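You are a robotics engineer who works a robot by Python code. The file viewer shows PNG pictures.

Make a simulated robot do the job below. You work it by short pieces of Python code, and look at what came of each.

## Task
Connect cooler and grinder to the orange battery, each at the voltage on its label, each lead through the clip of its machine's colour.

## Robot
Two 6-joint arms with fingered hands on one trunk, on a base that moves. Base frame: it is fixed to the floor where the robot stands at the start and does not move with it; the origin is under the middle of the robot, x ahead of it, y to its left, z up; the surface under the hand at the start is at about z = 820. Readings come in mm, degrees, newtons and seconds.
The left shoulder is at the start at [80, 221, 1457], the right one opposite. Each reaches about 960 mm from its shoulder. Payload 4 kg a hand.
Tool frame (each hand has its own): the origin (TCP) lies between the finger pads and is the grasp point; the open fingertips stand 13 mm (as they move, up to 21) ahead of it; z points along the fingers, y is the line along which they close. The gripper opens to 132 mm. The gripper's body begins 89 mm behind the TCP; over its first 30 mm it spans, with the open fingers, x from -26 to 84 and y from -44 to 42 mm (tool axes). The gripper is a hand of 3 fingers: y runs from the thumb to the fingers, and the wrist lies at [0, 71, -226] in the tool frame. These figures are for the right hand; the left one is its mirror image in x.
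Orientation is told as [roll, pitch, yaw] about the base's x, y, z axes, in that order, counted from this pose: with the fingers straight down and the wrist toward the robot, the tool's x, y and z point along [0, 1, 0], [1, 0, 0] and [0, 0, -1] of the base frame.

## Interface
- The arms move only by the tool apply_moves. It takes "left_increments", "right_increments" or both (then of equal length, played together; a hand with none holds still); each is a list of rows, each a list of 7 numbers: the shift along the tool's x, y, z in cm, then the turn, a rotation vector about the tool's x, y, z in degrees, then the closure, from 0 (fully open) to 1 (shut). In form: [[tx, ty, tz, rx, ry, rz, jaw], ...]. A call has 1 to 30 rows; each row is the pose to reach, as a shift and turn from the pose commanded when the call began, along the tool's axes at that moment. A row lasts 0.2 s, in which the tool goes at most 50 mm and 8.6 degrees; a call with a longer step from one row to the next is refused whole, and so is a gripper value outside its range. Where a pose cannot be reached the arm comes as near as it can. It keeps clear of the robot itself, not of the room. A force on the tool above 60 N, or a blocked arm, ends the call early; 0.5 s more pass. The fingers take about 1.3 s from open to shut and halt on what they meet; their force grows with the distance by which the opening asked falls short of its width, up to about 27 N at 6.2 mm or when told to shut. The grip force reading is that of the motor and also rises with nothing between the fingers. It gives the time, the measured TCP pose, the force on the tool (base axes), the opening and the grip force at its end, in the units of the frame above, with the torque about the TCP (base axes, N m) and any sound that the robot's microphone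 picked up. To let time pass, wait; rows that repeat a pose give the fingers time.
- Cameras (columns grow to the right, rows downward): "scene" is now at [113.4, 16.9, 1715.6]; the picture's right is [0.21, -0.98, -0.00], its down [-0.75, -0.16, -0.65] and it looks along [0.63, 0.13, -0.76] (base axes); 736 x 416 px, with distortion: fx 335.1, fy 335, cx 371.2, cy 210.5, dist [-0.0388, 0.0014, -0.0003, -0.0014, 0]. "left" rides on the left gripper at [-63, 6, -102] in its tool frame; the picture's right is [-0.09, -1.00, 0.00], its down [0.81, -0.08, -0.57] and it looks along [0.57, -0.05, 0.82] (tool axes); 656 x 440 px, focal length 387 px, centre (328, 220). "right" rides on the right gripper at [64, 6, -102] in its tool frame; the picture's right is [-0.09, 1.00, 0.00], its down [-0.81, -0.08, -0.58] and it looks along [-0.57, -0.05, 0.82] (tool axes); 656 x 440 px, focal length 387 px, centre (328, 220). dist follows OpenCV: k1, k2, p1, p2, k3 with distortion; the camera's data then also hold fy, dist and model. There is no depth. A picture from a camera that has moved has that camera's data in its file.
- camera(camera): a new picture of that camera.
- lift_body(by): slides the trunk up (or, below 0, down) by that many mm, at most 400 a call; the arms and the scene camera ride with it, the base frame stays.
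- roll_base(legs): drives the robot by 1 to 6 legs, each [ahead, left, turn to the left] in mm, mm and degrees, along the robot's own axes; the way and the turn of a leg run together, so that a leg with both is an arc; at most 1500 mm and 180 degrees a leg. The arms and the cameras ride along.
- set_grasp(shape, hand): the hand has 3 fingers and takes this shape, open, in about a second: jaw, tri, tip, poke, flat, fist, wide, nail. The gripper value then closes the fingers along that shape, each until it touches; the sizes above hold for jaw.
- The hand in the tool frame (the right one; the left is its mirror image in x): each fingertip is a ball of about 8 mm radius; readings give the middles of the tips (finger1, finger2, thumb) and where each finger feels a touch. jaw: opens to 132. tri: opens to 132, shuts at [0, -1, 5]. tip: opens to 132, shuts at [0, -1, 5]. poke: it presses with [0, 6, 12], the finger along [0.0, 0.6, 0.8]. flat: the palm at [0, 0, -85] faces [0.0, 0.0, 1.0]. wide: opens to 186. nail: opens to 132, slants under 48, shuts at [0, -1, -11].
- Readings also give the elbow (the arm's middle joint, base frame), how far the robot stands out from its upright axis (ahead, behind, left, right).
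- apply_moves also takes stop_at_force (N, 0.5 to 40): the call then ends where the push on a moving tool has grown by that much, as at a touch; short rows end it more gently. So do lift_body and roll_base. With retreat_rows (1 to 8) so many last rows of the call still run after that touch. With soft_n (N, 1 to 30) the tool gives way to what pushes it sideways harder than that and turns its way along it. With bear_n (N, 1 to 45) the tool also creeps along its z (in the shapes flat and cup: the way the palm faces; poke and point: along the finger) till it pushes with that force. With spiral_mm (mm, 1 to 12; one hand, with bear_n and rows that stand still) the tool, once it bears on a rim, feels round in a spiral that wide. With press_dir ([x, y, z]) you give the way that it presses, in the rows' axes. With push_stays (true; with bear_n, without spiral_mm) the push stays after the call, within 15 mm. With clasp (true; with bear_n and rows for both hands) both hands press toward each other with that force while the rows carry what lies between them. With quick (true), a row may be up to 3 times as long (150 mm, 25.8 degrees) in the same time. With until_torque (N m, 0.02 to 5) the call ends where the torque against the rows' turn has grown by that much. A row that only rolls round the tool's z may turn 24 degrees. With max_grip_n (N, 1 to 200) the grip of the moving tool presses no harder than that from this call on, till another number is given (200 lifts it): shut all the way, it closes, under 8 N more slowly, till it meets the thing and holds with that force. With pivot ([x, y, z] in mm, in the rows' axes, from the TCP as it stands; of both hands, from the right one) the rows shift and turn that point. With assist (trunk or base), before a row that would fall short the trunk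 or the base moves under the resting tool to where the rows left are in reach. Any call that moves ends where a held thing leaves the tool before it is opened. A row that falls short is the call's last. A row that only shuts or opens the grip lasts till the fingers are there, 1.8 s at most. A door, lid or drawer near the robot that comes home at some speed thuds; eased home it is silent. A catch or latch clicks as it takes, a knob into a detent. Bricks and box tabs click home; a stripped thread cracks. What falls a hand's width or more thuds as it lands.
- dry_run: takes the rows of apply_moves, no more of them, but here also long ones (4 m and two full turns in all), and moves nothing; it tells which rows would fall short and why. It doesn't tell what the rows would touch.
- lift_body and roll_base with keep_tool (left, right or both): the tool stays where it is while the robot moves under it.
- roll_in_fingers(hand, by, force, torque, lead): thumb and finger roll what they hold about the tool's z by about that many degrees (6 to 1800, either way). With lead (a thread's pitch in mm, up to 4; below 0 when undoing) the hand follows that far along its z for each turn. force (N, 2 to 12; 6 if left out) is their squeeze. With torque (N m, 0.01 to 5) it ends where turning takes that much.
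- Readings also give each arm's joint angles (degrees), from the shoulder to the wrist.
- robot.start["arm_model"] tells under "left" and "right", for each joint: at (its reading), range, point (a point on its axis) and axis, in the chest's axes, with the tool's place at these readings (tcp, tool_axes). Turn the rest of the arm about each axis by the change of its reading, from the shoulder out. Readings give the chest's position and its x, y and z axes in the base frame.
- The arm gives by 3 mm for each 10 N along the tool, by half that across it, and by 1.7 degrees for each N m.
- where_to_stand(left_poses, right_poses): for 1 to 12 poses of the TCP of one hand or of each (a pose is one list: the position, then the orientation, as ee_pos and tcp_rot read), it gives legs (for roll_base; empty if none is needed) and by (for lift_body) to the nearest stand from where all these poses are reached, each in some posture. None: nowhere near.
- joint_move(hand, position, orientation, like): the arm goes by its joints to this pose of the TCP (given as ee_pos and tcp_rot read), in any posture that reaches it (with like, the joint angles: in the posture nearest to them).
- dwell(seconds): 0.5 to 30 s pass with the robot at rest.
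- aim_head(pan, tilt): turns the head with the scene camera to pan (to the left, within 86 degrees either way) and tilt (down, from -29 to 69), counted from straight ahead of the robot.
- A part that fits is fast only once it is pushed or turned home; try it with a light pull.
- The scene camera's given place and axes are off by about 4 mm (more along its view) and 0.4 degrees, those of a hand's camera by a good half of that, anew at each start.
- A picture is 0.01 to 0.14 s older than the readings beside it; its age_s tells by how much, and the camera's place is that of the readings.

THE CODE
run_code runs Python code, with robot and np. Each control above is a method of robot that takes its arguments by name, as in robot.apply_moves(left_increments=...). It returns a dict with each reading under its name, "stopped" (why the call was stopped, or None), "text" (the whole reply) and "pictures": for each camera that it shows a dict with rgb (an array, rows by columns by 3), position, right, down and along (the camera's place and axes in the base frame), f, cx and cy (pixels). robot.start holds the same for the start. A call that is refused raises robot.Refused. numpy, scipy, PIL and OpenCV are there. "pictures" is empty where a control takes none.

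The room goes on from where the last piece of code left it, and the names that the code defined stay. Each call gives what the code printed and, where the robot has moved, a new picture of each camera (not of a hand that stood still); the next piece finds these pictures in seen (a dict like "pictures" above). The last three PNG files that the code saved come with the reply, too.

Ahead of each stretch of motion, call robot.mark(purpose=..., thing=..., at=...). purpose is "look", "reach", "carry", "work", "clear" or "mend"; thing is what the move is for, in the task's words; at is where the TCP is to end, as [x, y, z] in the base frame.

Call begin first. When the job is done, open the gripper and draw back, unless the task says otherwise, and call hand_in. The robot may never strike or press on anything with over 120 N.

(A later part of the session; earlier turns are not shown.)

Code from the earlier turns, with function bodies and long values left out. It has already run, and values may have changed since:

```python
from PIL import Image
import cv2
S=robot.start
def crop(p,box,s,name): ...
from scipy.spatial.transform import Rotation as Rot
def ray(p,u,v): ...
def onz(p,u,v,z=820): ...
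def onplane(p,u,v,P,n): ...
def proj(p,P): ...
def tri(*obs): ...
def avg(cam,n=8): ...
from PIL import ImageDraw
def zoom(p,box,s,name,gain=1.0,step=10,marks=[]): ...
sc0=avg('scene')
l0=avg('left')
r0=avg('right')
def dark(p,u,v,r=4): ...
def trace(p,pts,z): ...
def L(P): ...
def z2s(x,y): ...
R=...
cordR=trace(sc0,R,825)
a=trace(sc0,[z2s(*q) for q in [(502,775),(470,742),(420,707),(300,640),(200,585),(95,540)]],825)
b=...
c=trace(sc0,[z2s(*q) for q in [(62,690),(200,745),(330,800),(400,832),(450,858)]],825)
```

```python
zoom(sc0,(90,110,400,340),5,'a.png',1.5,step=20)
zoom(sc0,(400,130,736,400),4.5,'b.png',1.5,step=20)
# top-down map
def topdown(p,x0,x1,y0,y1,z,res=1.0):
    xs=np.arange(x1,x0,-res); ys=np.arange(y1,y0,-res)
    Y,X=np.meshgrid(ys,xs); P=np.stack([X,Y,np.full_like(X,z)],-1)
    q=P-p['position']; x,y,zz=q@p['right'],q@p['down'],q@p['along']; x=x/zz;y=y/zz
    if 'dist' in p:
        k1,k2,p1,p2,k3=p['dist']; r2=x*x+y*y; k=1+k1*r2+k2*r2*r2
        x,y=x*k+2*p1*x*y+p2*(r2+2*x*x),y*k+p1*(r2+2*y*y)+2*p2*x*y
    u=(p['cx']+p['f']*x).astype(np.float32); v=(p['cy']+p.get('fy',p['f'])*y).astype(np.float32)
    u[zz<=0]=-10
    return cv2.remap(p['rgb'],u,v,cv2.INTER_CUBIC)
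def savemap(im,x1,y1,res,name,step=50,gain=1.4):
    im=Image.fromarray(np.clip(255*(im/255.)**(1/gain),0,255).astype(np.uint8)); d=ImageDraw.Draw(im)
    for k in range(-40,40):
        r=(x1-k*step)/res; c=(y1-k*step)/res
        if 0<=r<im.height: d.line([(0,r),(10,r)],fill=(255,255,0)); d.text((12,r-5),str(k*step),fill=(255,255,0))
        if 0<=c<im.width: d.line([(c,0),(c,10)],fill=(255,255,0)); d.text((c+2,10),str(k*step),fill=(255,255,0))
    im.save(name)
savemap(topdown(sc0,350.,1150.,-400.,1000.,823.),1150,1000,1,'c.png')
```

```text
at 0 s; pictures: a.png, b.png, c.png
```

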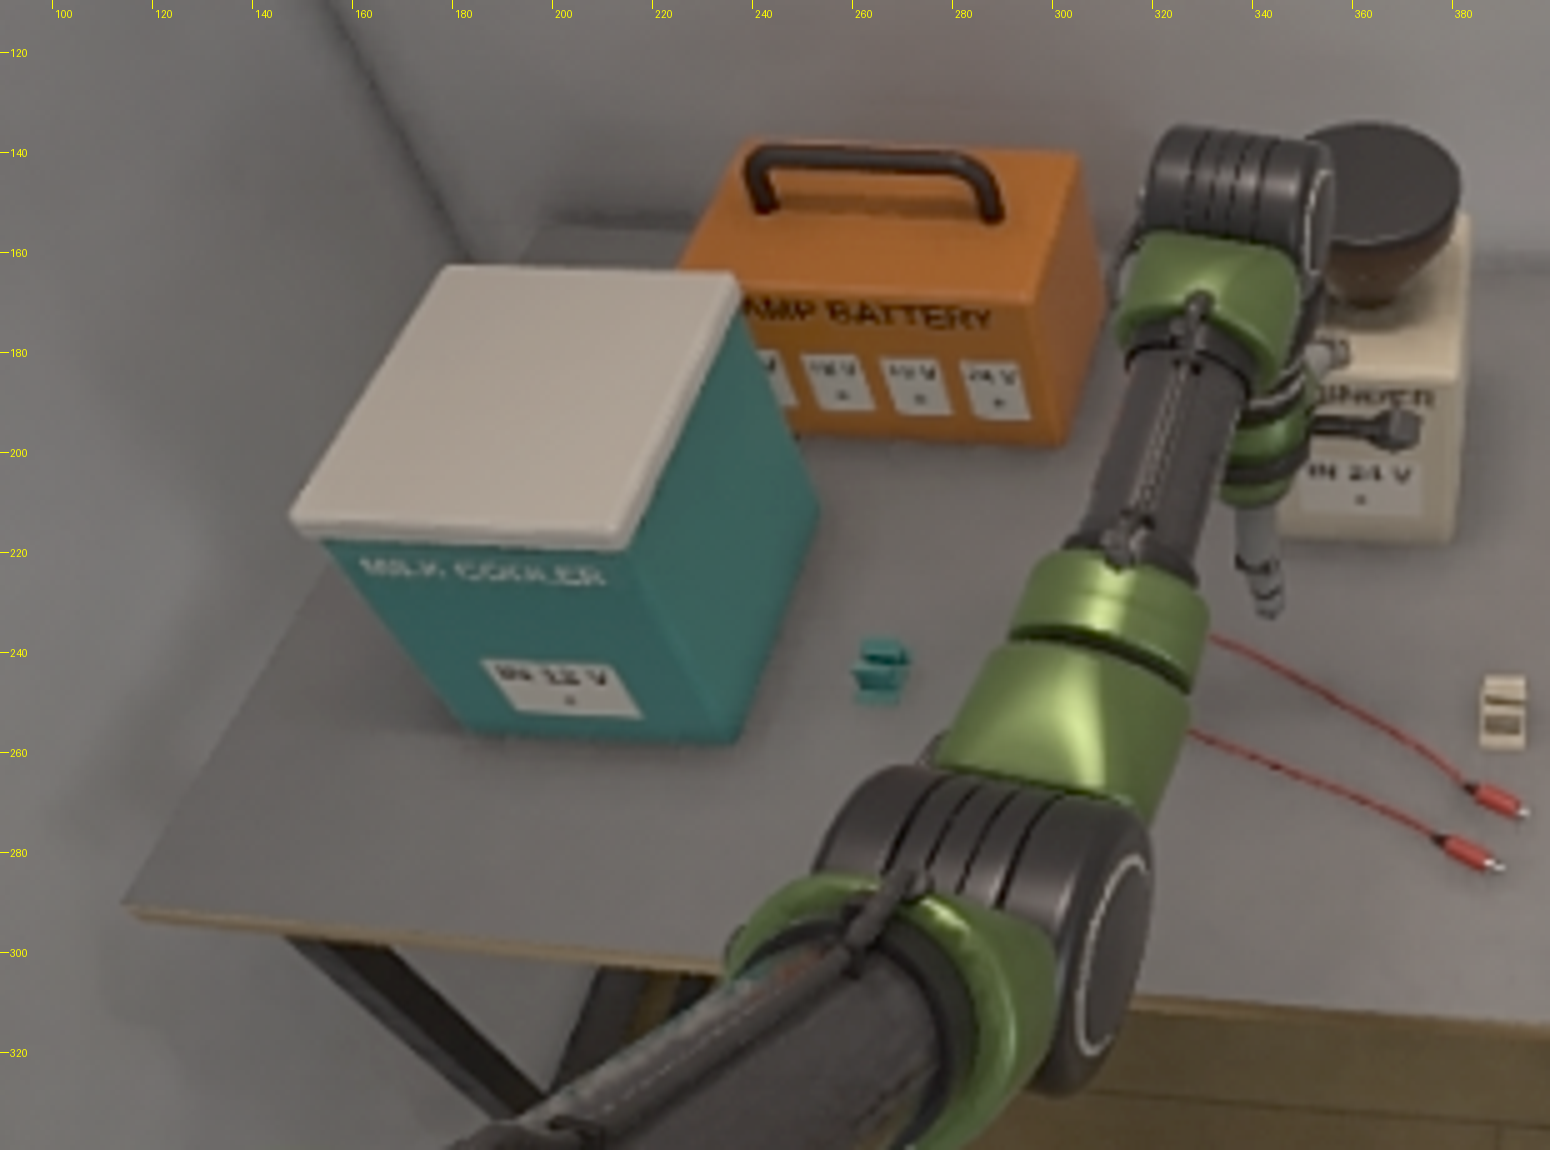

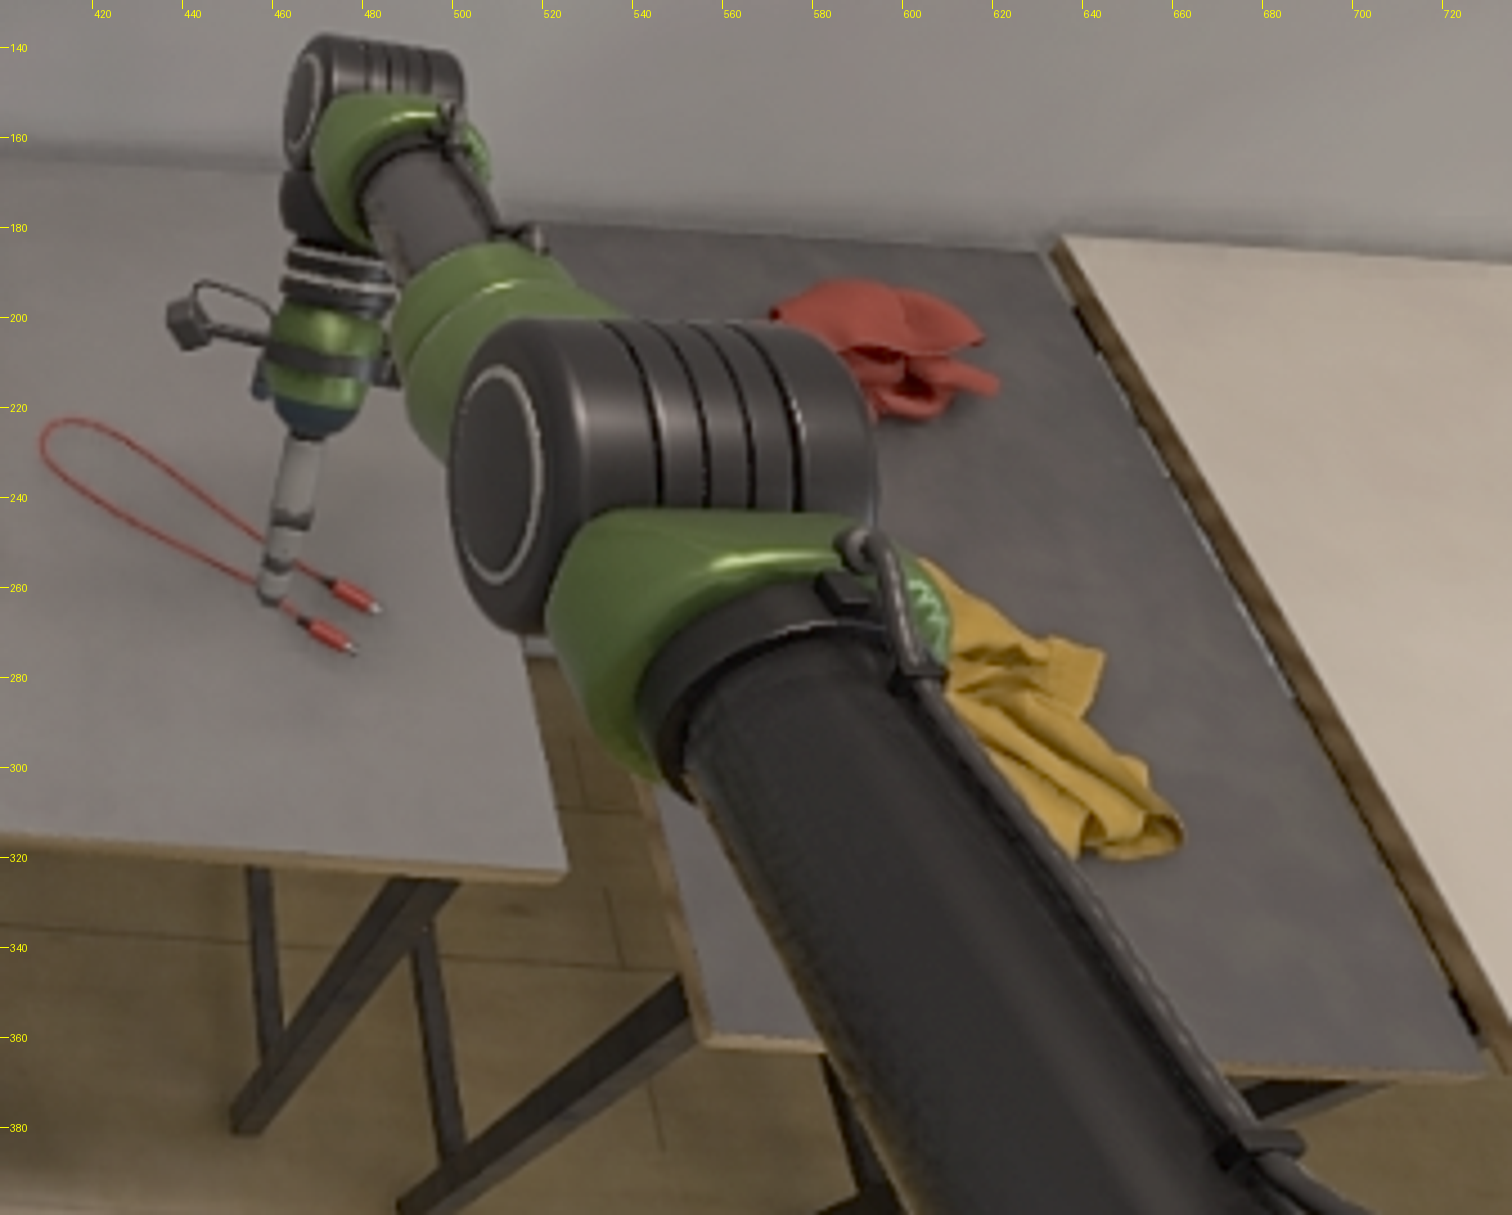

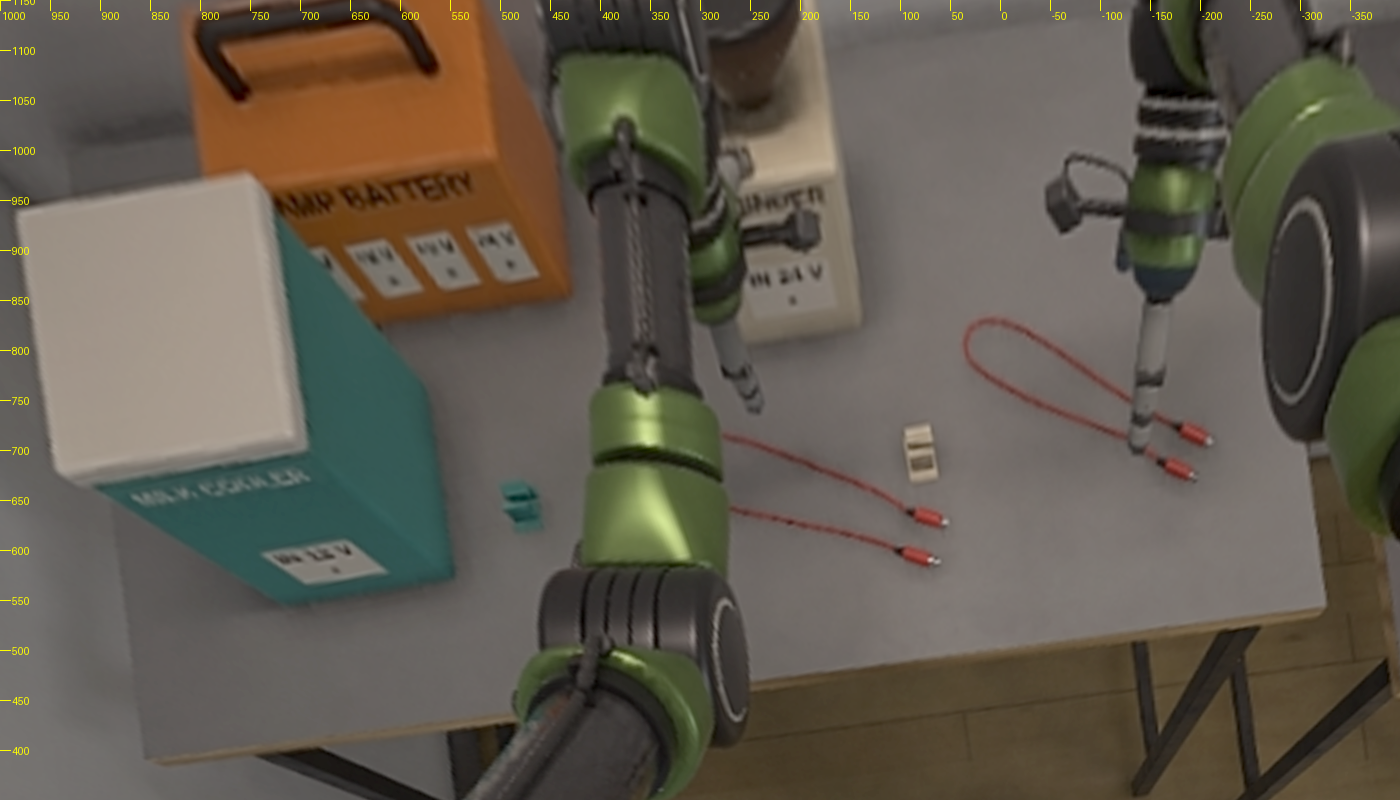

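```python
import time
from scipy.optimize import least_squares
AM=S['arm_model']; IDX=[0,1,3,4,5,6]
def fk(h,q):
    m=AM[h]; R=np.eye(3); t=np.zeros(3); pts=[]
    for i in range(7):
        p=np.array(m['point'][i]); pts.append(R@p+t)
        ax=np.array(m['axis'][i])
        if np.linalg.norm(ax)<.5: continue
        Ri=Rot.from_rotvec(ax/np.linalg.norm(ax)*np.radians(q[i]-m['at'][i])).as_matrix()
        t=t+R@(p-Ri@p); R=R@Ri
    return R@np.array(m['tcp'])+t, R@np.array(m['tool_axes']).T, np.array(pts)
R0=np.array([[0,1,0],[1,0,0],[0,0,-1.]]).T
def rpy2R(r): return Rot.from_euler('xyz',r,degrees=True).as_matrix()@R0
def R2rpy(R): return Rot.from_matrix(R@R0.T).as_euler('xyz',degrees=True)
def chest(s): return np.array(s['chest position']),np.array(s['chest axes']).T
for h in ('left','right'):
    p,R,pts=fk(h,S[h+'_joint angles']); c,C=chest(S)
    print(h,c+C@p,S[h+'_ee_pos'],R2rpy(C@R),S[h+'_tcp_rot'])
def ik(h,P,R,c,C,q0):
    rg=np.array(AM[h]['range'])[IDX]; Pc=C.T@(np.array(P)-c); Rc=C.T@R
    def f(x):
        q=np.zeros(7);q[IDX]=x;p,r,_=fk(h,q)
        return np.r_[p-Pc,200*Rot.from_matrix(r@Rc.T).as_rotvec()]
    s=least_squares(f,np.clip(np.array(q0,float)[IDX],rg[:,0]+.01,rg[:,1]-.01),bounds=(rg[:,0],rg[:,1]),max_nfev=60)
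    q=np.zeros(7);q[IDX]=s.x
    return q,np.linalg.norm(s.fun)
TH=np.radians(7.6); EA=np.array([np.cos(TH),np.sin(TH),0]); EB=np.array([-np.sin(TH),np.cos(TH),0]); EZ=np.array([0,0,1.])
def T(a,b,z): return a*EA+b*EB+z*EZ
def toT(P): P=np.array(P); return np.stack([P@EA,P@EB,P@EZ],-1)
def plugR(h,head,tilt,roll=0,pitch=0):
    # head: heading of plug (deg, base), tilt: hand leans back from the pin, roll>0: hand leans to the plug's right
    d=np.array([1.,0,0]); z=np.array([np.sin(np.radians(tilt)),0,-np.cos(np.radians(tilt))])
    y=np.array([0,1.,0]) if h=='right' else np.array([0,-1.,0])
    R=np.stack([np.cross(y,z),y,z],1)
    return Rot.from_euler('xyz',[roll,pitch,head],degrees=True).as_matrix()@R
def stand(a,b,hd,z):
    C=Rot.from_euler('z',hd,degrees=True).as_matrix(); return T(a,b,z)+C@np.array([8,3,0]),C
def allik(h,P,R,c,C):
    out=[]
    for j5,j6,j7 in [(0,-80,0),(0,-80,120),(0,-80,-120),(120,80,0),(-120,80,0),(120,80,120),(-120,80,-120),(120,80,-120),(-120,80,120)]:
        q,e=ik(h,P,R,c,C,[0,40,0,60,j5,j6,j7])
        if e<1 and not any(np.abs(q-o).max()<3 for o in out): out.append(q)
    return out
c,C=chest(S)
for tilt in (20,35):
  for nm,P,hd,roll in [('p1',[634,72,827],-112,0),('clip',[700,40,830],-82,0),('gr',[785,197,873],7.6,0),('gr',[785,197,873],7.6,30)]:
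    for h in ('right','left'):
        print(tilt,nm,roll,h,allik(h,P,plugR(h,hd,tilt,roll),c,C))
```

```text
left [723.3 220.8 989.4] [728.0, 221.8, 987.9] [  0.  -28.8  -0. ] [0.0, -28.6, 0.0]
right [ 677.5 -105.4  987. ] [682.2, -103.8, 985.2] [-0.  -0.1 -0. ] [0.0, 0.1, 0.0]
20 p1 0 right []
20 p1 0 left [array([ -5.6,  24.3,   0. ,  56.7,  34.7, -49.6, 155.5]), array([  -5.6,   24.3,    0. ,   56.7, -145.3,   49.6,  -24.5])]
20 clip 0 right []
20 clip 0 left [array([ -11.9,   31.3,    0. ,   45.7,    2.8,  -33.2, -154.5])]
20 gr 0 right []
20 gr 0 left []
20 gr 30 right []
20 gr 30 left []
35 p1 0 right []
35 p1 0 left [array([ -0.2,  30.7,   0. ,  41.3,  54.4, -52.7, 144.2]), array([  -0.2,   30.7,    0. ,   41.4, -125.7,   52.7,  -35.8])]
35 clip 0 right []
35 clip 0 left [array([  -6.7,   30. ,    0. ,   43.2, -146. ,   27.9,    4. ])]
35 gr 0 right []
35 gr 0 left [array([-10.7,  45.5,   0. ,  22.6, -56.1, -64.3, -34.3]), array([-10.7,  45.5,   0. ,  22.6, 123.9,  64.3, 145.7])]
35 gr 30 right []
35 gr 30 left []
at 0 s; pictures: none, as the robot has not moved
```

```python
import itertools
H0=7.6
def poses(tilt):
    return [('p1',T(638,-10,827),H0-122,0),('clipC',T(699,-50,830),H0-90,0),('pull',T(705,-110,860),H0-70,0),('gr',T(805,91,873),H0,0),
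     ('p2',T(640,-100,827),H0-112,0),('b24',T(875,348,873),H0,0),('pR',T(652,-262,827),H0-122,0),('clipT',T(699,425,830),H0+90,0),('cool',T(610,550,873),H0,0),('pR2',T(690,130,827),H0-90,0),('b12',T(875,460,873),H0,35)]
rg=np.array(AM['right']['range'])
def margin(q):
    m=np.minimum(q-rg[:,0],rg[:,1]-q)[IDX]; m[2]-=12; return m.min()
res=[]
t0=time.time()
for a,b,hd,z in itertools.product((130,190),(180,260,340),(7.6,22),(1370,1456,1520)):
    c,C=stand(a,b,hd,z); ms=[]
    for nm,P,h_,roll in poses(25):
        q,e=ik('right',P,plugR('right',h_,25,roll),c,C,[0,30,0,50,0,-80,(h_+90)*1.0*(-1)])
        if e>1: q,e=ik('right',P,plugR('right',h_,25,roll),c,C,[0,30,0,50,0,-80,(h_+90)*1.0])
        ms.append(round(margin(q)) if e<1 else -round(e))
    res.append((min(ms),a,b,hd,z,ms))
for r in sorted(res,reverse=True)[:16]: print(r)
print(time.time()-t0)
```

```text
(-22, 190, 340, 22, 1520, [-16, 6, 15, 46, 2, 32, -22, 35, 7, -10, 36])
(-22, 190, 260, 22, 1520, [-22, 1, 8, 38, -11, -3, 10, 54, -8, -9, 13])
(-33, 130, 260, 22, 1520, [0, 8, 10, 41, 2, -33, -23, 45, -21, 8, -30])
(-34, 190, 340, 7.6, 1520, [0, 9, 14, 45, 5, -12, -34, 35, 16, 3, -5])
(-35, 130, 340, 7.6, 1456, [-17, 4, 8, 41, -6, -17, -35, 28, 11, -5, -12])
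(-38, 190, 260, 7.6, 1520, [-4, 5, 8, 39, 0, -38, -13, 42, -33, 8, -36])
(-42, 130, 340, 22, 1456, [-42, -5, 8, 40, -25, 29, -20, 27, 3, -38, 34])
(-43, 130, 260, 7.6, 1456, [-20, -1, 2, 35, -20, -43, -14, 41, -23, 4, -42])
(-46, 130, 340, 22, 1520, [2, 13, 17, 48, 9, -8, -46, 27, 14, 5, -2])
(-48, 130, 260, 22, 1456, [-48, -25, 1, 34, -46, -6, 5, 42, 12, -29, 7])
(-49, 190, 340, 7.6, 1456, [-49, -16, 5, 37, -36, 26, -8, 33, 4, -40, 32])
(-50, 130, 340, 7.6, 1370, [-50, -43, -12, 30, -45, 23, -6, 28, -8, -42, 29])
(-51, 190, 180, 22, 1520, [-19, -8, 1, 31, -22, -34, 2, 43, -51, 2, -31])
(-52, 130, 180, 22, 1456, [-47, -35, -20, 28, -52, -36, -16, 48, -39, -13, -33])
(-53, 190, 260, 7.6, 1456, [-53, -34, -7, 31, -53, -12, -3, 47, -8, -29, -4])
(-55, 130, 260, 7.6, 1370, [-54, -44, -37, 25, -55, -15, -16, 38, 9, -31, -8])
57.55652666091919
at 0 s; pictures: none, as the robot has not moved
```

```python
robot.mark(purpose='reach',thing='plug of the long lead (grinder)',at=[634,72,827])
r=robot.set_grasp(shape='tip',hand='right'); print(r['text'])
```

```text
t: 0.9
left_ee_pos: [728.3, 222.0, 987.8]
left_tcp_rot: [0.1, -28.5, 0.0]
left_ft_force: [-0.1, 0.7, 0.5]
left_moment: [0.03, -0.03, 0.01]
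left_width: 131.8
left_grasp_force: 0.1
left_shape: jaw
left_fingertips: [[-12.6, 73.1, 5.6], [12.3, 74.9, 5.3], [-0.1, -74.9, 4.1]]
left_joint angles: [0.0, 37.1, 0.0, 66.1, 0.0, -114.4, 0.0]
left_elbow: [334.8, 220.4, 1179.8]
right_ee_pos: [681.8, -103.9, 985.1]
right_tcp_rot: [-0.1, 0.2, 0.0]
right_ft_force: [-0.1, 0.4, 0.3]
right_moment: [0.03, 0.01, 0.0]
right_width: 131.8
right_grasp_force: 0.2
right_shape: tip
right_fingertips: [[12.1, 73.9, 4.3], [-12.3, 74.1, 4.7], [-0.2, -75.0, 4.3]]
right_joint angles: [-9.8, 65.2, 0.0, 10.7, 6.9, -115.2, 10.5]
right_elbow: [434.1, -160.6, 1334.4]
trunk travel left (down, up): [-710.0, 130.0]
robot x, y, heading: [-3.6, -2.8, -0.2]
stands out: [813.0, 290.0, 293.0, 303.0]
chest position: [4.8, 0.5, 1456.0]
chest axes: [[1.0, 0.0, -0.004], [0.0, 1.0, -0.0004], [0.004, 0.0004, 1.0]]
head pan, tilt: [12.0, 49.5]
at 1 s; pictures: scene
```

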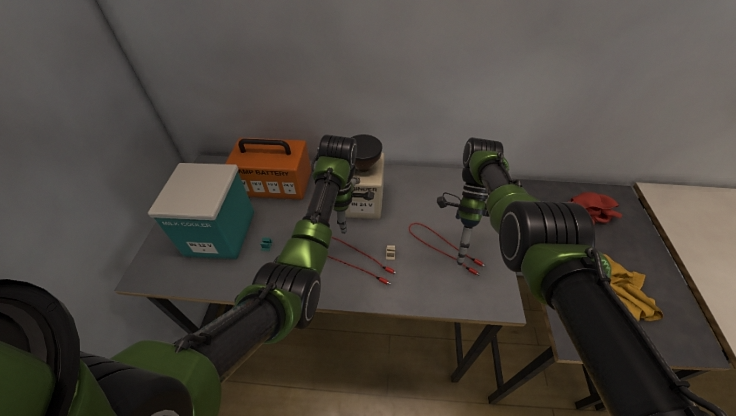

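```python
def mkaik(h):
    q0=np.zeros(7); p,R,pts=fk(h,q0); m=AM[h]
    # axes at zero
    axs=[]
    for i in range(7):
        if i==2: axs.append(None); continue
        q=np.zeros(7); q[i]=10; Ri=fk(h,q)[1]@R.T; v=Rot.from_matrix(Ri).as_rotvec(); axs.append(v/np.linalg.norm(v))
    return dict(p=p,R=R,pts=pts,axs=axs,w=R.T@(pts[5]-p))
K={h:mkaik(h) for h in AM}
print(K['right'])
def rv(ax,deg):
    a=np.radians(deg);x,y,z=ax;Kx=np.array([[0,-z,y],[z,0,-x],[-y,x,0]]);return np.eye(3)+np.sin(a)*Kx+(1-np.cos(a))*Kx@Kx
def wrap(x): return (x+180)%360-180
def aik(h,P,R,c,C,flip=False):
    k=K[h]; Rc=C.T@R; W=C.T@(np.array(P)-c)+Rc@k['w']; s=k['pts'][1]; e=k['pts'][3]; w=k['pts'][5]
    d=W-s; az=np.degrees(np.arctan2(d[1],d[0])); q=np.zeros(7); q[0]=az*np.sign(k['axs'][0][2])
    r=np.hypot(d[0],d[1]); u=e-s; f=w-e; l1=np.hypot(u[0],u[2]); l2=np.hypot(f[0],f[2]); D=np.hypot(r,d[2])
    ang=lambda x,z: np.degrees(np.arctan2(x,-z))
    cb=(D*D-l1*l1-l2*l2)/(2*l1*l2); short=max(0,D-l1-l2); b=np.degrees(np.arccos(np.clip(cb,-1,1)))
    a1=ang(r,d[2])-np.degrees(np.arctan2(l2*np.sin(np.radians(b)),l1+l2*np.cos(np.radians(b))))
    q[1]=a1-ang(u[0],u[2]); q[3]=b-(ang(f[0],f[2])-ang(u[0],u[2]))
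    R3=rv(k['axs'][0],q[0])@rv(k['axs'][1],q[1])@rv(k['axs'][3],q[3]); Rw=R3.T@Rc@k['R'].T
    a5,a6,a7=k['axs'][4:7]; B=np.stack([np.cross(a6,a5),a6,a5],1); B=np.linalg.qr(B)[0]*np.sign(np.diag(np.linalg.qr(B)[1]))
    M=B.T@Rw@B; al=np.degrees(np.arctan2(M[1,2],M[0,2])); be=np.degrees(np.arccos(np.clip(M[2,2],-1,1))); ga=np.degrees(np.arctan2(M[2,1],-M[2,0]))
    if not flip: al,be,ga=wrap(al+180),-be,wrap(ga+180)
    q[4],q[5],q[6]=al,be,ga*np.sign(a7@a5)
    rg=np.array(AM[h]['range']); mg=np.minimum(q-rg[:,0],rg[:,1]-q)[IDX]
    mg[2]=min(mg[2],(l1+l2-D)/1.5)
    return q,mg.min()
c,C=chest(S)
for h in AM: print(aik(h,S[h+'_ee_pos'],rpy2R(S[h+'_tcp_rot']),c,C),S[h+'_joint angles'])
for tilt in (12,25):
    res=[]
    for a,b,hd,z in itertools.product((100,130,160,190),range(240,480,30),(-10,0,7.6,15,25),(1420,1456,1490,1520,1560)):
        c,C=stand(a,b,hd,z)
        ms=[round(aik('right',P,plugR('right',h_,tilt,roll),c,C)[1]) for nm,P,h_,roll in [('p1',T(638,-10,827),H0-122,0),('p1u',T(638,-10,900),H0-122,0),('p2',T(599,0,827),H0-112,0),('clipC',T(699,-50,830),H0-90,0),('pull',T(705,-110,870),H0-70,0),('gr',T(805,91,873),H0,0),('b24',T(875,348,873),H0,0)]]
        res.append((min(ms),a,b,hd,z,ms))
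    for r in sorted(res,reverse=True)[:10]: print(tilt,r)
```

```text
{'p': array([ 168.8, -221. , -934.5]), 'R': array([[-0. ,  0.8,  0.6],
       [ 1. , -0. ,  0. ],
       [ 0. ,  0.6, -0.8]]), 'pts': array([[  73.8, -221.4,  104. ],
       [  74.2, -221.3,    0.4],
       [  74.6, -221.3, -112.1],
       [ 113.6, -221.2, -374.4],
       [  76.1, -221.1, -484. ],
       [  77. , -221.1, -716.6],
       [  77.4, -221.1, -786.5]]), 'axs': [array([ 0.,  0., -1.]), array([ 0., -1., -0.]), None, array([ 0., -1., -0.]), array([ 0.,  0., -1.]), array([ 0., -1., -0.]), array([ 0.,  0., -1.])], 'w': array([  -0. ,   70.7, -225.6])}
(array([   0.1,   38. ,    0. ,   64.3,   -0. , -113.7,   -0.1]), np.float64(1.3011025742615772)) [0.0, 37.0, 0.0, 66.3, 0.0, -114.5, 0.0]
(array([  -9.8,   64.5,    0. ,   12.1,    7. , -116.1,   10.7]), np.float64(-4.059065745768824)) [-9.8, 65.3, 0.0, 10.4, 6.9, -115.0, 10.5]
12 (-5, 190, 450, 25, 1560, [11, -5, 8, -1, 12, 52, 16])
12 (-7, 190, 420, 25, 1560, [8, -7, 6, 6, 21, 49, 11])
12 (-7, 160, 420, 25, 1560, [10, -6, 8, -7, 8, 44, -3])
12 (-8, 160, 390, 25, 1560, [9, -7, 6, 0, 16, 45, -8])
12 (-9, 190, 420, 15, 1560, [11, -7, 6, -4, 12, 43, -9])
12 (-9, 190, 390, 25, 1560, [6, -9, 5, 12, 22, 46, 6])
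12 (-9, 130, 450, 25, 1520, [8, -9, 3, -9, 4, 45, 3])
12 (-10, 190, 450, 15, 1560, [7, -5, 8, -10, 5, 41, -4])
12 (-10, 190, 360, 25, 1560, [5, -10, 3, 15, 19, 44, -1])
12 (-10, 160, 450, 15, 1520, [6, -10, 2, -6, 8, 45, -2])
25 (-5, 190, 450, 25, 1560, [6, -5, 10, 2, 24, 64, 31])
25 (-5, 160, 420, 25, 1560, [0, -5, 9, -5, 19, 57, 13])
25 (-6, 190, 420, 15, 1560, [3, -6, 7, -3, 22, 57, 7])
25 (-7, 190, 420, 25, 1560, [10, -7, 7, 8, 28, 61, 26])
25 (-7, 160, 390, 25, 1560, [6, -7, 7, 0, 25, 58, 7])
25 (-8, 190, 450, 15, 1560, [-3, -4, 10, -8, 16, 55, 12])
25 (-8, 190, 390, 25, 1560, [8, -8, 5, 13, 25, 57, 20])
25 (-8, 190, 390, 15, 1560, [7, -8, 6, 1, 24, 56, 1])
25 (-8, 160, 360, 25, 1560, [10, -8, 5, 4, 23, 55, 1])
25 (-8, 130, 450, 25, 1520, [1, -8, 4, -5, 17, 59, 21])
at 1 s; pictures: none, as the robot has not moved
```

```python
def gR(h,side,head,tilt,roll=0,pitch=0):
    hh=h if side=='rear' else ('left' if h=='right' else 'right')
    return plugR(hh,head,tilt,roll,pitch)
def seq(keys,n=4):
    out=[]
    for k0,k1 in zip(keys[:-1],keys[1:]):
        for s in np.linspace(0,1,n,endpoint=False): out.append(np.array(k0,float)*(1-s)+s*np.array(k1,float))
    out.append(np.array(keys[-1],float)); return out
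def pm(h,PR,c,C):
    best=-999
    for flip in (False,True):
        qs=[];m=99
        for P,R in PR:
            q,mm=aik(h,P,R,c,C,flip); qs.append(q); m=min(m,mm,abs(q[5])-8)
        if np.abs(np.diff(qs,axis=0)).max()>100: m=min(m,-20)
        if m>best: best=m;bq=(flip,qs)
    return best,bq
jobs={'p1>24':[(638,-10,827,-122,0),(638,-10,880,-122,0),(720,230,900,-50,0),(875,348,873,0,0)],
      'p2>gr':[(599,0,827,-112,0),(650,-40,870,-100,0),(699,-50,830,-90,0),(705,-110,870,-70,0),(805,91,873,0,0)]}
for tilt in (15,30):
  for h in ('left','right'):
    for side in ('rear','front'):
        PRs={k:[(T(*x[:3]),gR(h,side,H0+x[3],tilt,x[4])) for x in seq(v,2)] for k,v in jobs.items()}
        res=[]
        for a,b,hd,z in itertools.product((30,110,190),range(-100,600,70),(7.6,),(1330,1400,1456,1520)):
            c,C=stand(a,b,hd,z); ms=[round(pm(h,v,c,C)[0]) for v in PRs.values()]
            res.append((min(ms),a,b,z,ms))
        print(tilt,h,side,sorted(res,reverse=True)[:4],max(r[4][0] for r in res),max(r[4][1] for r in res))
```

```text
15 left rear [(8, 190, 180, 1400, [8, 12]), (7, 190, 250, 1330, [12, 7]), (7, 190, 180, 1456, [7, 7]), (2, 190, 180, 1330, [9, 2])] 19 18
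15 left front [(-7, 190, 40, 1520, [-6, -7]), (-9, 190, -30, 1520, [-9, -2]), (-11, 190, 110, 1456, [-11, -3]), (-12, 190, 180, 1400, [-12, -6])] -6 -2
15 right rear [(-7, 190, 460, 1520, [-7, -2]), (-10, 190, 390, 1520, [-10, -4]), (-13, 190, 530, 1456, [-13, -5]), (-15, 110, 530, 1400, [-15, -14])] -5 -2
15 right front [(0, 190, 530, 1330, [0, 2]), (-2, 190, 530, 1400, [-2, 10]), (-5, 190, 530, 1456, [-5, 15]), (-6, 110, 530, 1330, [-6, 8])] 0 15
30 left rear [(9, 190, 250, 1330, [11, 9]), (6, 190, 250, 1400, [6, 13]), (6, 190, 180, 1330, [6, 8]), (1, 190, 320, 1330, [16, 1])] 16 16
30 left front [(-6, 190, 40, 1520, [-5, -6]), (-8, 190, -30, 1520, [-8, -1]), (-9, 190, 110, 1456, [-9, -2]), (-11, 190, 250, 1330, [-11, -5])] -5 -1
30 right rear [(-5, 190, 460, 1520, [-5, -2]), (-10, 190, 390, 1520, [-10, -2]), (-11, 190, 530, 1456, [-11, -4]), (-12, 190, 320, 1520, [-12, -7])] -5 -2
30 right front [(-3, 190, 530, 1330, [-3, 10]), (-20, 190, 530, 1520, [-20, -8]), (-20, 190, 530, 1456, [-20, 1]), (-20, 190, 530, 1400, [-20, 6])] -3 10
at 1 s; pictures: none, as the robot has not moved
```

```python
for tilt in (12,25):
    PRs={k:[(T(*x[:3]),gR('left','rear',H0+x[3],tilt,x[4])) for x in seq(v,2)] for k,v in jobs.items()}
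    res=[]
    for a,b,hd,z in itertools.product((130,160,190),range(100,340,30),(-10,0,7.6,20),(1290,1330,1370,1410,1456)):
        c,C=stand(a,b,hd,z); ms=[round(pm('left',v,c,C)[0]) for v in PRs.values()]
        res.append((min(ms),a,b,hd,z,ms))
    res=sorted(res,reverse=True)
    for r in res[:10]: print(tilt,r)
    c,C=stand(*res[0][1:5])
    for v in PRs.values():
        m,(fl,qs)=pm('left',v,c,C); print(fl); print(np.array(qs))
```

```text
12 (14, 160, 220, -10, 1456, [14, 15])
12 (13, 190, 190, 0, 1456, [13, 16])
12 (12, 190, 250, -10, 1456, [20, 12])
12 (11, 190, 220, -10, 1456, [17, 11])
12 (11, 190, 190, 7.6, 1410, [11, 14])
12 (11, 160, 190, -10, 1456, [11, 14])
12 (11, 130, 220, -10, 1410, [11, 12])
12 (10, 190, 220, 7.6, 1370, [13, 10])
12 (10, 190, 220, 0, 1410, [15, 10])
12 (10, 190, 190, -10, 1456, [14, 10])
False
[[ -31.3   11.2    0.    76.8   -2.6  -46.7 -157.6]
 [ -31.3   10.7    0.    81.8   -2.4  -51.3 -157.9]
 [ -31.3   10.6    0.    86.3   -2.3  -55.8 -158.1]
 [ -22.9    1.8    0.    98.9  -21.7  -65.3 -128.3]
 [ -12.    -0.3    0.   102.9  -33.8  -78.6 -106.5]
 [  -3.7   10.3    0.    87.8  -39.3  -84.9  -90.5]
 [   3.6   25.5    0.    63.8  -41.5  -89.7  -71.2]]
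False
[[ -36.4    5.6    0.    83.9  -15.3  -50.7 -138. ]
 [ -36.4   10.3    0.    81.5  -19.2  -54.7 -131.7]
 [ -36.4   15.4    0.    78.2  -22.8  -58.5 -125.8]
 [ -35.3   19.2    0.    69.5  -26.5  -55.6 -119.1]
 [ -34.3   23.8    0.    59.   -30.8  -52.5 -111.4]
 [ -37.4   29.7    0.    53.1  -36.5  -59.6  -98.3]
 [ -40.    37.3    0.    43.4  -40.4  -65.8  -85.9]
 [ -32.9   34.9    0.    47.9  -41.4  -85.7  -65.9]
 [ -23.    38.6    0.    41.5  -36.8  -99.6  -45. ]]
25 (15, 190, 280, -10, 1456, [15, 16])
25 (13, 160, 280, -10, 1410, [13, 13])
25 (12, 190, 250, 0, 1410, [12, 13])
25 (12, 190, 250, -10, 1456, [12, 15])
25 (11, 190, 310, -10, 1410, [19, 11])
25 (11, 190, 250, 7.6, 1370, [11, 13])
25 (11, 130, 280, -10, 1370, [11, 12])
25 (10, 190, 280, 7.6, 1330, [15, 10])
25 (10, 190, 280, 0, 1410, [15, 10])
25 (10, 190, 280, 0, 1370, [16, 10])
False
[[ -33.3   13.7    0.    70.7    9.2  -39.1 -156.6]
 [ -33.3   12.9    0.    76.2    8.3  -43.8 -155.5]
 [ -33.3   12.6    0.    81.1    7.7  -48.3 -154.6]
 [ -27.6   -0.9    0.    99.2  -19.2  -56.3 -117. ]
 [ -20.5   -6.3    0.   106.6  -36.2  -71.6  -90. ]
 [ -12.8    2.6    0.    94.7  -42.8  -80.3  -74.5]
 [  -5.7   15.8    0.    75.4  -45.9  -88.5  -57.5]]
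False
[[ -38.9    6.9    0.    79.6   -8.4  -41.2 -132.2]
 [ -39.2   10.8    0.    78.1  -14.1  -44.9 -124. ]
 [ -39.4   15.2    0.    75.8  -19.2  -48.6 -116.6]
 [ -38.5   18.6    0.    67.5  -24.4  -45.7 -108.9]
 [ -37.7   22.9    0.    57.6  -30.4  -42.6  -99.9]
 [ -41.4   28.2    0.    52.7  -38.6  -50.6  -84.8]
 [ -44.6   35.6    0.    43.6  -44.1  -58.   -71.5]
 [ -40.4   32.2    0.    49.7  -46.3  -81.8  -50.9]
 [ -32.5   36.4    0.    42.7  -41.8  -98.7  -29.9]]
at 1 s; pictures: none, as the robot has not moved
```

```python
from scipy.interpolate import PchipInterpolator, CubicSpline
from scipy.spatial.transform import Slerp
st=dict(r)
def upd(r):
    global st
    st=dict(st); st.update({k:v for k,v in r.items() if k!='pictures'}); return r
def pose(h): return np.array(st[h+'_ee_pos'],float),rpy2R(st[h+'_tcp_rot'])
def brief(r,hs=('left',)):
    print('t',r['t'],'stopped',r['stopped'])
    for h in hs:
        print(h,'T',toT(r[h+'_ee_pos']),'rot',r[h+'_tcp_rot'],'F_T',toT(r[h+'_ft_force']),'M',r[h+'_moment'],'w',r[h+'_width'],'g',r[h+'_grasp_force'],'q',r[h+'_joint angles'],'tips',r[h+'_fingertips'])
    known=set(S.keys())
    for k,v in r.items():
        if k not in known: print('  ',k,v)
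def torows(h,PR,jaws,start=None):
    P0,R_0=start or pose(h); rows=[]; prev=np.zeros(3)
    if np.isscalar(jaws): jaws=[jaws]*len(PR)
    for (P,R),j in zip(PR,jaws):
        v=Rot.from_matrix(R_0.T@R).as_rotvec(degrees=True); n=np.linalg.norm(v)
        if n>1e-6:
            v2=v*(n-360)/n
            if np.linalg.norm(v2-prev)<np.linalg.norm(v-prev): v=v2
        prev=v; rows.append([*map(float,R_0.T@(P-P0)/10),*map(float,v),float(j)])
    return rows
def ease(n,k=0.5):
    s=np.arange(1,n+1)/n; return (1-k)*s+k*(3*s*s-2*s**3)
def steps(h,PR):
    A=[pose(h)]+list(PR)
    return max(np.linalg.norm(b[0]-a[0]) for a,b in zip(A[:-1],A[1:])),max(np.degrees(Rot.from_matrix(a[1].T@b[1]).magnitude()) for a,b in zip(A[:-1],A[1:]))
def jpath(h,P1,R1,n,k=0.3,bump=np.zeros(3),flip=False):
    c,C=chest(st); P0,R_0=pose(h); q0,_=aik(h,P0,R_0,c,C,flip); q1,m=aik(h,P1,R1,c,C,flip); out=[]
    F=lambda q:(lambda p,R,_:(c+C@p,Rot.from_matrix(C@R).as_matrix()))(*fk(h,q))
    a,b=F(q0),F(q1); e0=P0-a[0]; e1=P1-b[0]; r0_=Rot.from_matrix(R_0@a[1].T).as_rotvec(); r1_=Rot.from_matrix(R1@b[1].T).as_rotvec()
    for s in ease(n,k):
        p,R=F(q0*(1-s)+q1*s); out.append((p+e0*(1-s)+e1*s+bump*np.sin(np.pi*s),Rot.from_rotvec(r0_*(1-s)+r1_*s).as_matrix()@R))
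    return out
def line(h,P1,R1,n,k=0.5):
    P0,R_0=pose(h); sl=Slerp([0,1],Rot.from_matrix([R_0,R1]))
    return [(P0+(P1-P0)*s,sl(min(s,1)).as_matrix()) for s in ease(n,k)]
def check(h,PR,c=None,C=None):
    if c is None: c,C=chest(st)
    ms=[aik(h,P,R,c,C) for P,R in PR]; print('steps',np.array(steps(h,PR)),'margins',[round(m) for q,m in ms],'qend',ms[-1][0])
# left: pre-grasp over p1 as seen from the coming stand
TILT=20
c1,C1=stand(185,260,-10,1456); c0,C0=stand(*toT([-3.6,-2.8,0])[:2],-0.2,1456)
Pw=T(640,10,935); Rw=gR('left','rear',H0-120,TILT)
PL=c0+C0@C1.T@(Pw-c1); RL=C0@C1.T@Rw
print(PL,R2rpy(RL))
pl=jpath('left',PL,RL,28,k=0.2,bump=np.array([-30,0,25.])); check('left',pl); print(np.array([p for p,_ in pl])[::2])
pr=jpath('right',np.array([420,-480,1060.]),rpy2R([0,-38,-35]),16); pr+= [pr[-1]]*12; check('right',pr); print(np.array([p for p,_ in pr])[:16:2])
rl=torows('left',pl,np.linspace(0,0.7,28)); rr=torows('right',pr,0)
print(robot.dry_run(left_increments=rl,right_increments=rr)['text'])
```

```text
Traceback (most recent call last):
  File "code12", line 4, in <module>
    st=dict(r)
TypeError: cannot convert dictionary update sequence element #0 to a sequence
at 1 s; pictures: none, as the robot has not moved
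```

```python
rr_=robot.camera(camera='scene'); print(rr_.keys())
st={k:v for k,v in S.items() if k not in('pictures','arm_model')}
st.update({'left_ee_pos':[728.3,222.0,987.8],'left_tcp_rot':[0.1,-28.5,0.0],'right_ee_pos':[681.8,-103.9,985.1],'right_tcp_rot':[-0.1,0.2,0.0]})
def upd(r):
    st.update({k:v for k,v in r.items() if k!='pictures'}); return r
def pose(h): return np.array(st[h+'_ee_pos'],float),rpy2R(st[h+'_tcp_rot'])
def brief(r,hs=('left',)):
    print('t',r['t'],'stopped',r['stopped'])
    for h in hs:
        print(h,'T',toT(r[h+'_ee_pos']),'rot',r[h+'_tcp_rot'],'F_T',toT(r[h+'_ft_force']),'M',r[h+'_moment'],'w',r[h+'_width'],'g',r[h+'_grasp_force'],'q',r[h+'_joint angles'],'tips',r[h+'_fingertips'])
    known=set(S.keys())
    for k,v in r.items():
        if k not in known: print('  ',k,v)
def torows(h,PR,jaws,start=None):
    P0,R_0=start or pose(h); rows=[]; prev=np.zeros(3)
    if np.isscalar(jaws): jaws=[jaws]*len(PR)
    for (P,R),j in zip(PR,jaws):
        v=Rot.from_matrix(R_0.T@R).as_rotvec(degrees=True); n=np.linalg.norm(v)
        if n>1e-6:
            v2=v*(n-360)/n
            if np.linalg.norm(v2-prev)<np.linalg.norm(v-prev): v=v2
        prev=v; rows.append([*map(float,R_0.T@(P-P0)/10),*map(float,v),float(j)])
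    return rows
def ease(n,k=0.5):
    s=np.arange(1,n+1)/n; return (1-k)*s+k*(3*s*s-2*s**3)
def steps(h,PR):
    A=[pose(h)]+list(PR)
    return max(np.linalg.norm(b[0]-a[0]) for a,b in zip(A[:-1],A[1:])),max(np.degrees(Rot.from_matrix(a[1].T@b[1]).magnitude()) for a,b in zip(A[:-1],A[1:]))
def jpath(h,P1,R1,n,k=0.3,bump=np.zeros(3),flip=False):
    c,C=chest(st); P0,R_0=pose(h); q0,_=aik(h,P0,R_0,c,C,flip); q1,m=aik(h,P1,R1,c,C,flip); out=[]
    F=lambda q:(lambda p,R,_:(c+C@p,Rot.from_matrix(C@R).as_matrix()))(*fk(h,q))
    a,b=F(q0),F(q1); e0=P0-a[0]; e1=P1-b[0]; r0_=Rot.from_matrix(R_0@a[1].T).as_rotvec(); r1_=Rot.from_matrix(R1@b[1].T).as_rotvec()
    for s in ease(n,k):
        p,R=F(q0*(1-s)+q1*s); out.append((p+e0*(1-s)+e1*s+bump*np.sin(np.pi*s),Rot.from_rotvec(r0_*(1-s)+r1_*s).as_matrix()@R))
    return out
def line(h,P1,R1,n,k=0.5):
    P0,R_0=pose(h); sl=Slerp([0,1],Rot.from_matrix([R_0,R1]))
    return [(P0+(P1-P0)*s,sl(min(s,1)).as_matrix()) for s in ease(n,k)]
def check(h,PR,c=None,C=None):
    if c is None: c,C=chest(st)
    ms=[aik(h,P,R,c,C) for P,R in PR]; print('steps',np.array(steps(h,PR)),'margins',[round(m) for q,m in ms],'qend',ms[-1][0])
TILT=20
c1,C1=stand(185,260,-10,1456); c0,C0=stand(*toT([-3.6,-2.8,0])[:2],-0.2,1456)
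Pw=T(640,10,935); Rw=gR('left','rear',H0-120,TILT)
PL=c0+C0@C1.T@(Pw-c1); RL=C0@C1.T@Rw
print(PL,R2rpy(RL))
pl=jpath('left',PL,RL,28,k=0.2,bump=np.array([-30,0,25.])); check('left',pl); print(np.array([p for p,_ in pl])[::2])
pr=jpath('right',np.array([420,-480,1060.]),rpy2R([0,-38,-35]),16); pr+= [pr[-1]]*12; check('right',pr); print(np.array([p for p,_ in pr])[:16:2])
rl=torows('left',pl,np.linspace(0,0.7,28)); rr=torows('right',pr,0)
print(robot.dry_run(left_increments=rl,right_increments=rr)['text'])
```

```text
dict_keys(['stopped', 'text', 'taken', 'pictures'])
[ 505.3 -105.3  935. ] [ 20.   -0.  167.4]
steps [22.4  7.6] margins [2, 3, 4, 5, 6, 7, 9, 10, 12, 13, 15, 17, 19, 21, 23, 26, 28, 31, 33, 35, 38, 40, 43, 39, 33, 28, 23, 19] qend [ -32.1    9.9    0.    95.4    2.1  -61.4 -153.5]
[[ 727.6  203.9  988.3]
 [ 722.7  165.1  990.4]
 [ 712.3  124.4  993.4]
 [ 696.3   83.4  996.6]
 [ 675.2   44.1  999.1]
 [ 650.1    8.2  999.9]
 [ 622.8  -22.8  998.2]
 [ 595.4  -48.2  993.7]
 [ 570.   -67.7  986.5]
 [ 548.1  -81.7  977.2]
 [ 530.7  -91.3  966.6]
 [ 518.3  -97.5  956. ]
 [ 510.4 -101.5  946.2]
 [ 506.3 -104.2  938.2]]
steps [39.4  3.8] margins [-3, -1, -1, -3, -5, -6, -8, -9, -11, -12, -13, -14, -15, -16, -17, -18, -18, -18, -18, -18, -18, -18, -18, -18, -18, -18, -18, -18] qend [  37.7    3.8    0.   127.4   -0.1 -133.1   -2.8]
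[[ 690.9 -127.1  980.2]
 [ 702.8 -184.6  971.7]
 [ 699.5 -252.3  967.7]
 [ 676.  -322.2  970.6]
 [ 632.1 -385.2  981.5]
 [ 573.2 -433.6  999.7]
 [ 508.2 -464.  1023.1]
 [ 446.7 -477.8 1048.1]]
right hand would fall short: row 3, 4, 5, 6, 7, 8, 9, 10, 11, 12, 13, 14, 15, 16, 17, 18, 19, 20, 21, 22, 23, 24, 25, 26, 27, 28 (row 3: joint 5 at its end (1 is at the shoulder); short by 31.0 mm and 3.0 degrees; the last pose is in reach with the trunk moved by 100.0 mm; with assist the robot looks for a place from which the rows are in reach)
left fingertips at the last pose, as now bent (base frame): [[434.0, -81.0, 927.0], [429.0, -103.0, 935.0], [577.0, -124.0, 932.0]]
right fingertips at the last pose, as now bent (base frame): [[473.0, -507.0, 1102.0], [459.0, -527.0, 1102.0], [370.0, -449.0, 1011.0]]
at 1 s; pictures: scene
```

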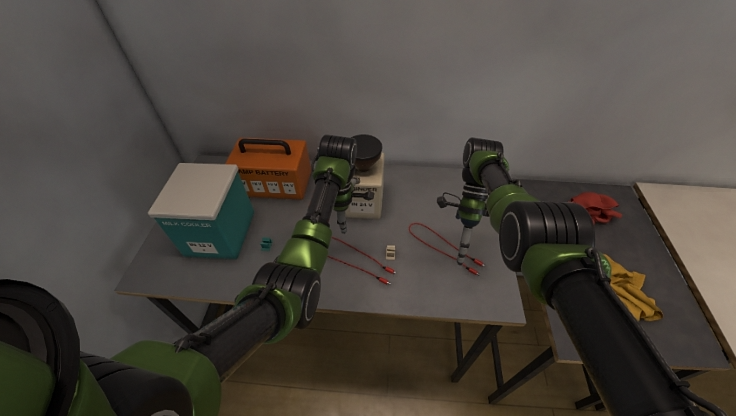

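```python
pl=jpath('left',PL,RL,26,k=0.15,bump=np.array([-60,0,20.])); check('left',pl)
pr=jpath('right',np.array([450,-500,1080.]),rpy2R([0,-62,-37]),16,bump=np.array([-40,0,20.])); pr+= [pr[-1]]*10; check('right',pr)
rl=torows('left',pl,np.linspace(0,0.68,26)); rr=torows('right',pr,0)
d=robot.dry_run(left_increments=rl,right_increments=rr)['text']; print(d)
if 'short' not in d:
    robot.mark(purpose='reach',thing='plug of the long lead (grinder)',at=list(PL))
    upd(robot.set_grasp(shape='tip',hand='left'))
    r=upd(robot.apply_moves(left_increments=rl,right_increments=rr)); brief(r,('left','right'))
```

```text
steps [25.1  8. ] margins [2, 3, 3, 4, 5, 7, 8, 10, 12, 14, 16, 18, 20, 23, 25, 28, 30, 33, 36, 38, 41, 42, 36, 30, 24, 19] qend [ -32.1    9.9    0.    95.4    2.1  -61.4 -153.5]
steps [39.3  5.3] margins [-2, -5, -6, -6, -5, -4, -3, -1, 0, 2, 4, 6, 7, 9, 10, 11, 11, 11, 11, 11, 11, 11, 11, 11, 11, 11] qend [  36.8   -6.     0.   131.7   -0.1 -103.7    0.1]
right hand would fall short: row 1, 2, 3, 4, 5, 6, 7, 8, 9, 10, 11, 12, 13, 14, 15, 16, 17, 18, 19, 20, 21, 22, 23, 24, 25, 26 (row 1: joint 3 at its end (1 is at the shoulder); short by 10.0 mm and 2.0 degrees; another posture of the arm reaches the last pose; with assist the robot looks for a place from which the rows are in reach)
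left fingertips at the last pose, as now bent (base frame): [[434.0, -81.0, 927.0], [429.0, -103.0, 935.0], [577.0, -124.0, 932.0]]
right fingertips at the last pose, as now bent (base frame): [[484.0, -516.0, 1144.0], [470.0, -535.0, 1144.0], [421.0, -483.0, 1013.0]]
at 1 s; pictures: scene
```

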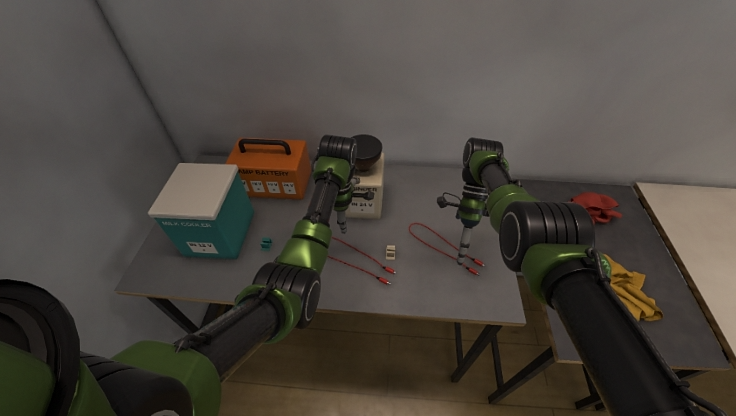

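```python
P0,R_0=pose('right'); P1=np.array([450,-500,1080.]); pr=[]
for s in ease(16,0.3):
    u=1-(1-s)**2
    pr.append((P0+(P1-P0)*s+np.array([35,0,-12])*np.sin(np.pi*s),rpy2R([0,-62*u,-37*s])))
pr+=[pr[-1]]*10; check('right',pr)
rr=torows('right',pr,0)
d=robot.dry_run(left_increments=rl,right_increments=rr)['text']; print(d)
if 'short' not in d:
    robot.mark(purpose='reach',thing='plug of the long lead (grinder)',at=list(PL))
    upd(robot.set_grasp(shape='tip',hand='left'))
    r=upd(robot.apply_moves(left_increments=rl,right_increments=rr)); brief(r,('left','right'))
```

```text
steps [34.8  6.7] margins [-12, -14, -13, -11, -8, -5, -2, 2, 5, 8, 10, 12, 13, 13, 12, 11, 11, 11, 11, 11, 11, 11, 11, 11, 11, 11] qend [  36.8   -6.     0.   131.7   -0.1 -103.7    0.1]
right hand would fall short: row 1, 2, 3, 4, 5, 6, 7, 8, 9, 10, 11, 12, 13, 14, 15, 16, 17, 18, 19, 20, 21, 22, 23, 24, 25, 26 (row 1: joint 3 at its end (1 is at the shoulder); short by 18.0 mm and 6.0 degrees; another posture of the arm reaches the last pose; with assist the robot looks for a place from which the rows are in reach)
left fingertips at the last pose, as now bent (base frame): [[434.0, -81.0, 927.0], [429.0, -103.0, 935.0], [577.0, -124.0, 932.0]]
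right fingertips at the last pose, as now bent (base frame): [[484.0, -516.0, 1144.0], [470.0, -535.0, 1144.0], [421.0, -483.0, 1013.0]]
at 1 s; pictures: scene
```

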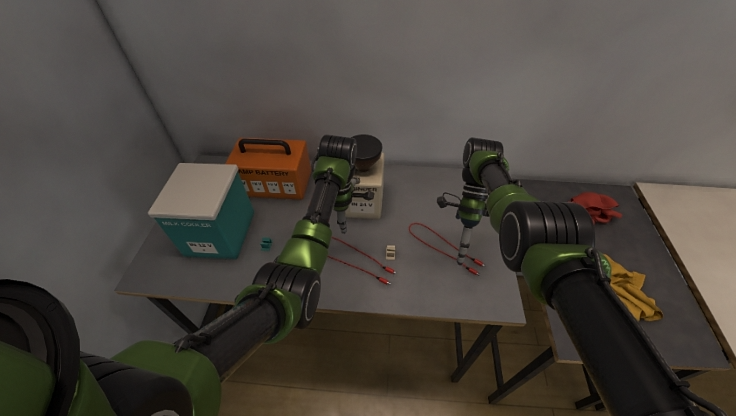

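```python
pr=jpath('right',np.array([470,-500,1100.]),rpy2R([0,-75,-36]),18,k=0.3); pr+=[pr[-1]]*8; check('right',pr)
print(np.array([p for p,_ in pr])[:18:2])
rr=torows('right',pr,0)
d=robot.dry_run(left_increments=rl,right_increments=rr)['text']; print(d)
if 'short' not in d:
    robot.mark(purpose='reach',thing='plug of the long lead (grinder)',at=list(PL))
    upd(robot.set_grasp(shape='tip',hand='left'))
    r=upd(robot.apply_moves(left_increments=rl,right_increments=rr)); brief(r,('left','right'))
```

```text
steps [38.6  5.4] margins [-4, -2, 2, 7, 8, 9, 11, 12, 14, 16, 18, 20, 21, 23, 25, 26, 20, 15, 15, 15, 15, 15, 15, 15, 15, 15] qend [ 35.1 -10.5   0.  131.9  -0.5 -86.4   0.8]
[[ 693.6 -122.9  973.2]
 [ 714.  -170.3  950.1]
 [ 724.4 -228.   932.7]
 [ 719.5 -291.4  925.7]
 [ 696.7 -354.   932.5]
 [ 657.2 -409.4  953.9]
 [ 605.7 -452.5  988.4]
 [ 548.9 -481.2 1031.7]
 [ 494.4 -496.4 1077.9]]
every row is in reach
left fingertips at the last pose, as now bent (base frame): [[434.0, -81.0, 927.0], [429.0, -103.0, 935.0], [577.0, -124.0, 932.0]]
right fingertips at the last pose, as now bent (base frame): [[492.0, -507.0, 1171.0], [478.0, -526.0, 1171.0], [453.0, -493.0, 1027.0]]
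t 8.4 stopped None
left T [ 485.5 -173.8  936.5] rot [20.2, 0.1, 167.3] F_T [-0.3  0.5  0.4] M [0.0, -0.01, 0.01] w 41.7 g 0.0 q [-32.4, 9.5, 0.0, 96.2, 2.0, -61.6, -153.1] tips [[-12.1, 29.8, 4.9], [12.2, 29.8, 4.7], [0.9, -29.3, 3.5]]
right T [ 394.1 -560.1 1099.9] rot [0.6, -75.2, -36.4] F_T [-0.6 -0.2  0.1] M [-0.01, -0.01, 0.0] w 131.8 g 0.1 q [36.8, -11.4, 0.0, 132.8, 0.7, -86.1, -0.7] tips [[12.1, 73.9, 4.3], [-12.3, 74.1, 4.7], [-0.2, -75.0, 4.3]]
   left joints allow a turn about the tool's z of [10.0, -100.0]
   right joints allow a turn about the tool's z of [170.0, -170.0]
at 8 s; pictures: scene, right, left
```

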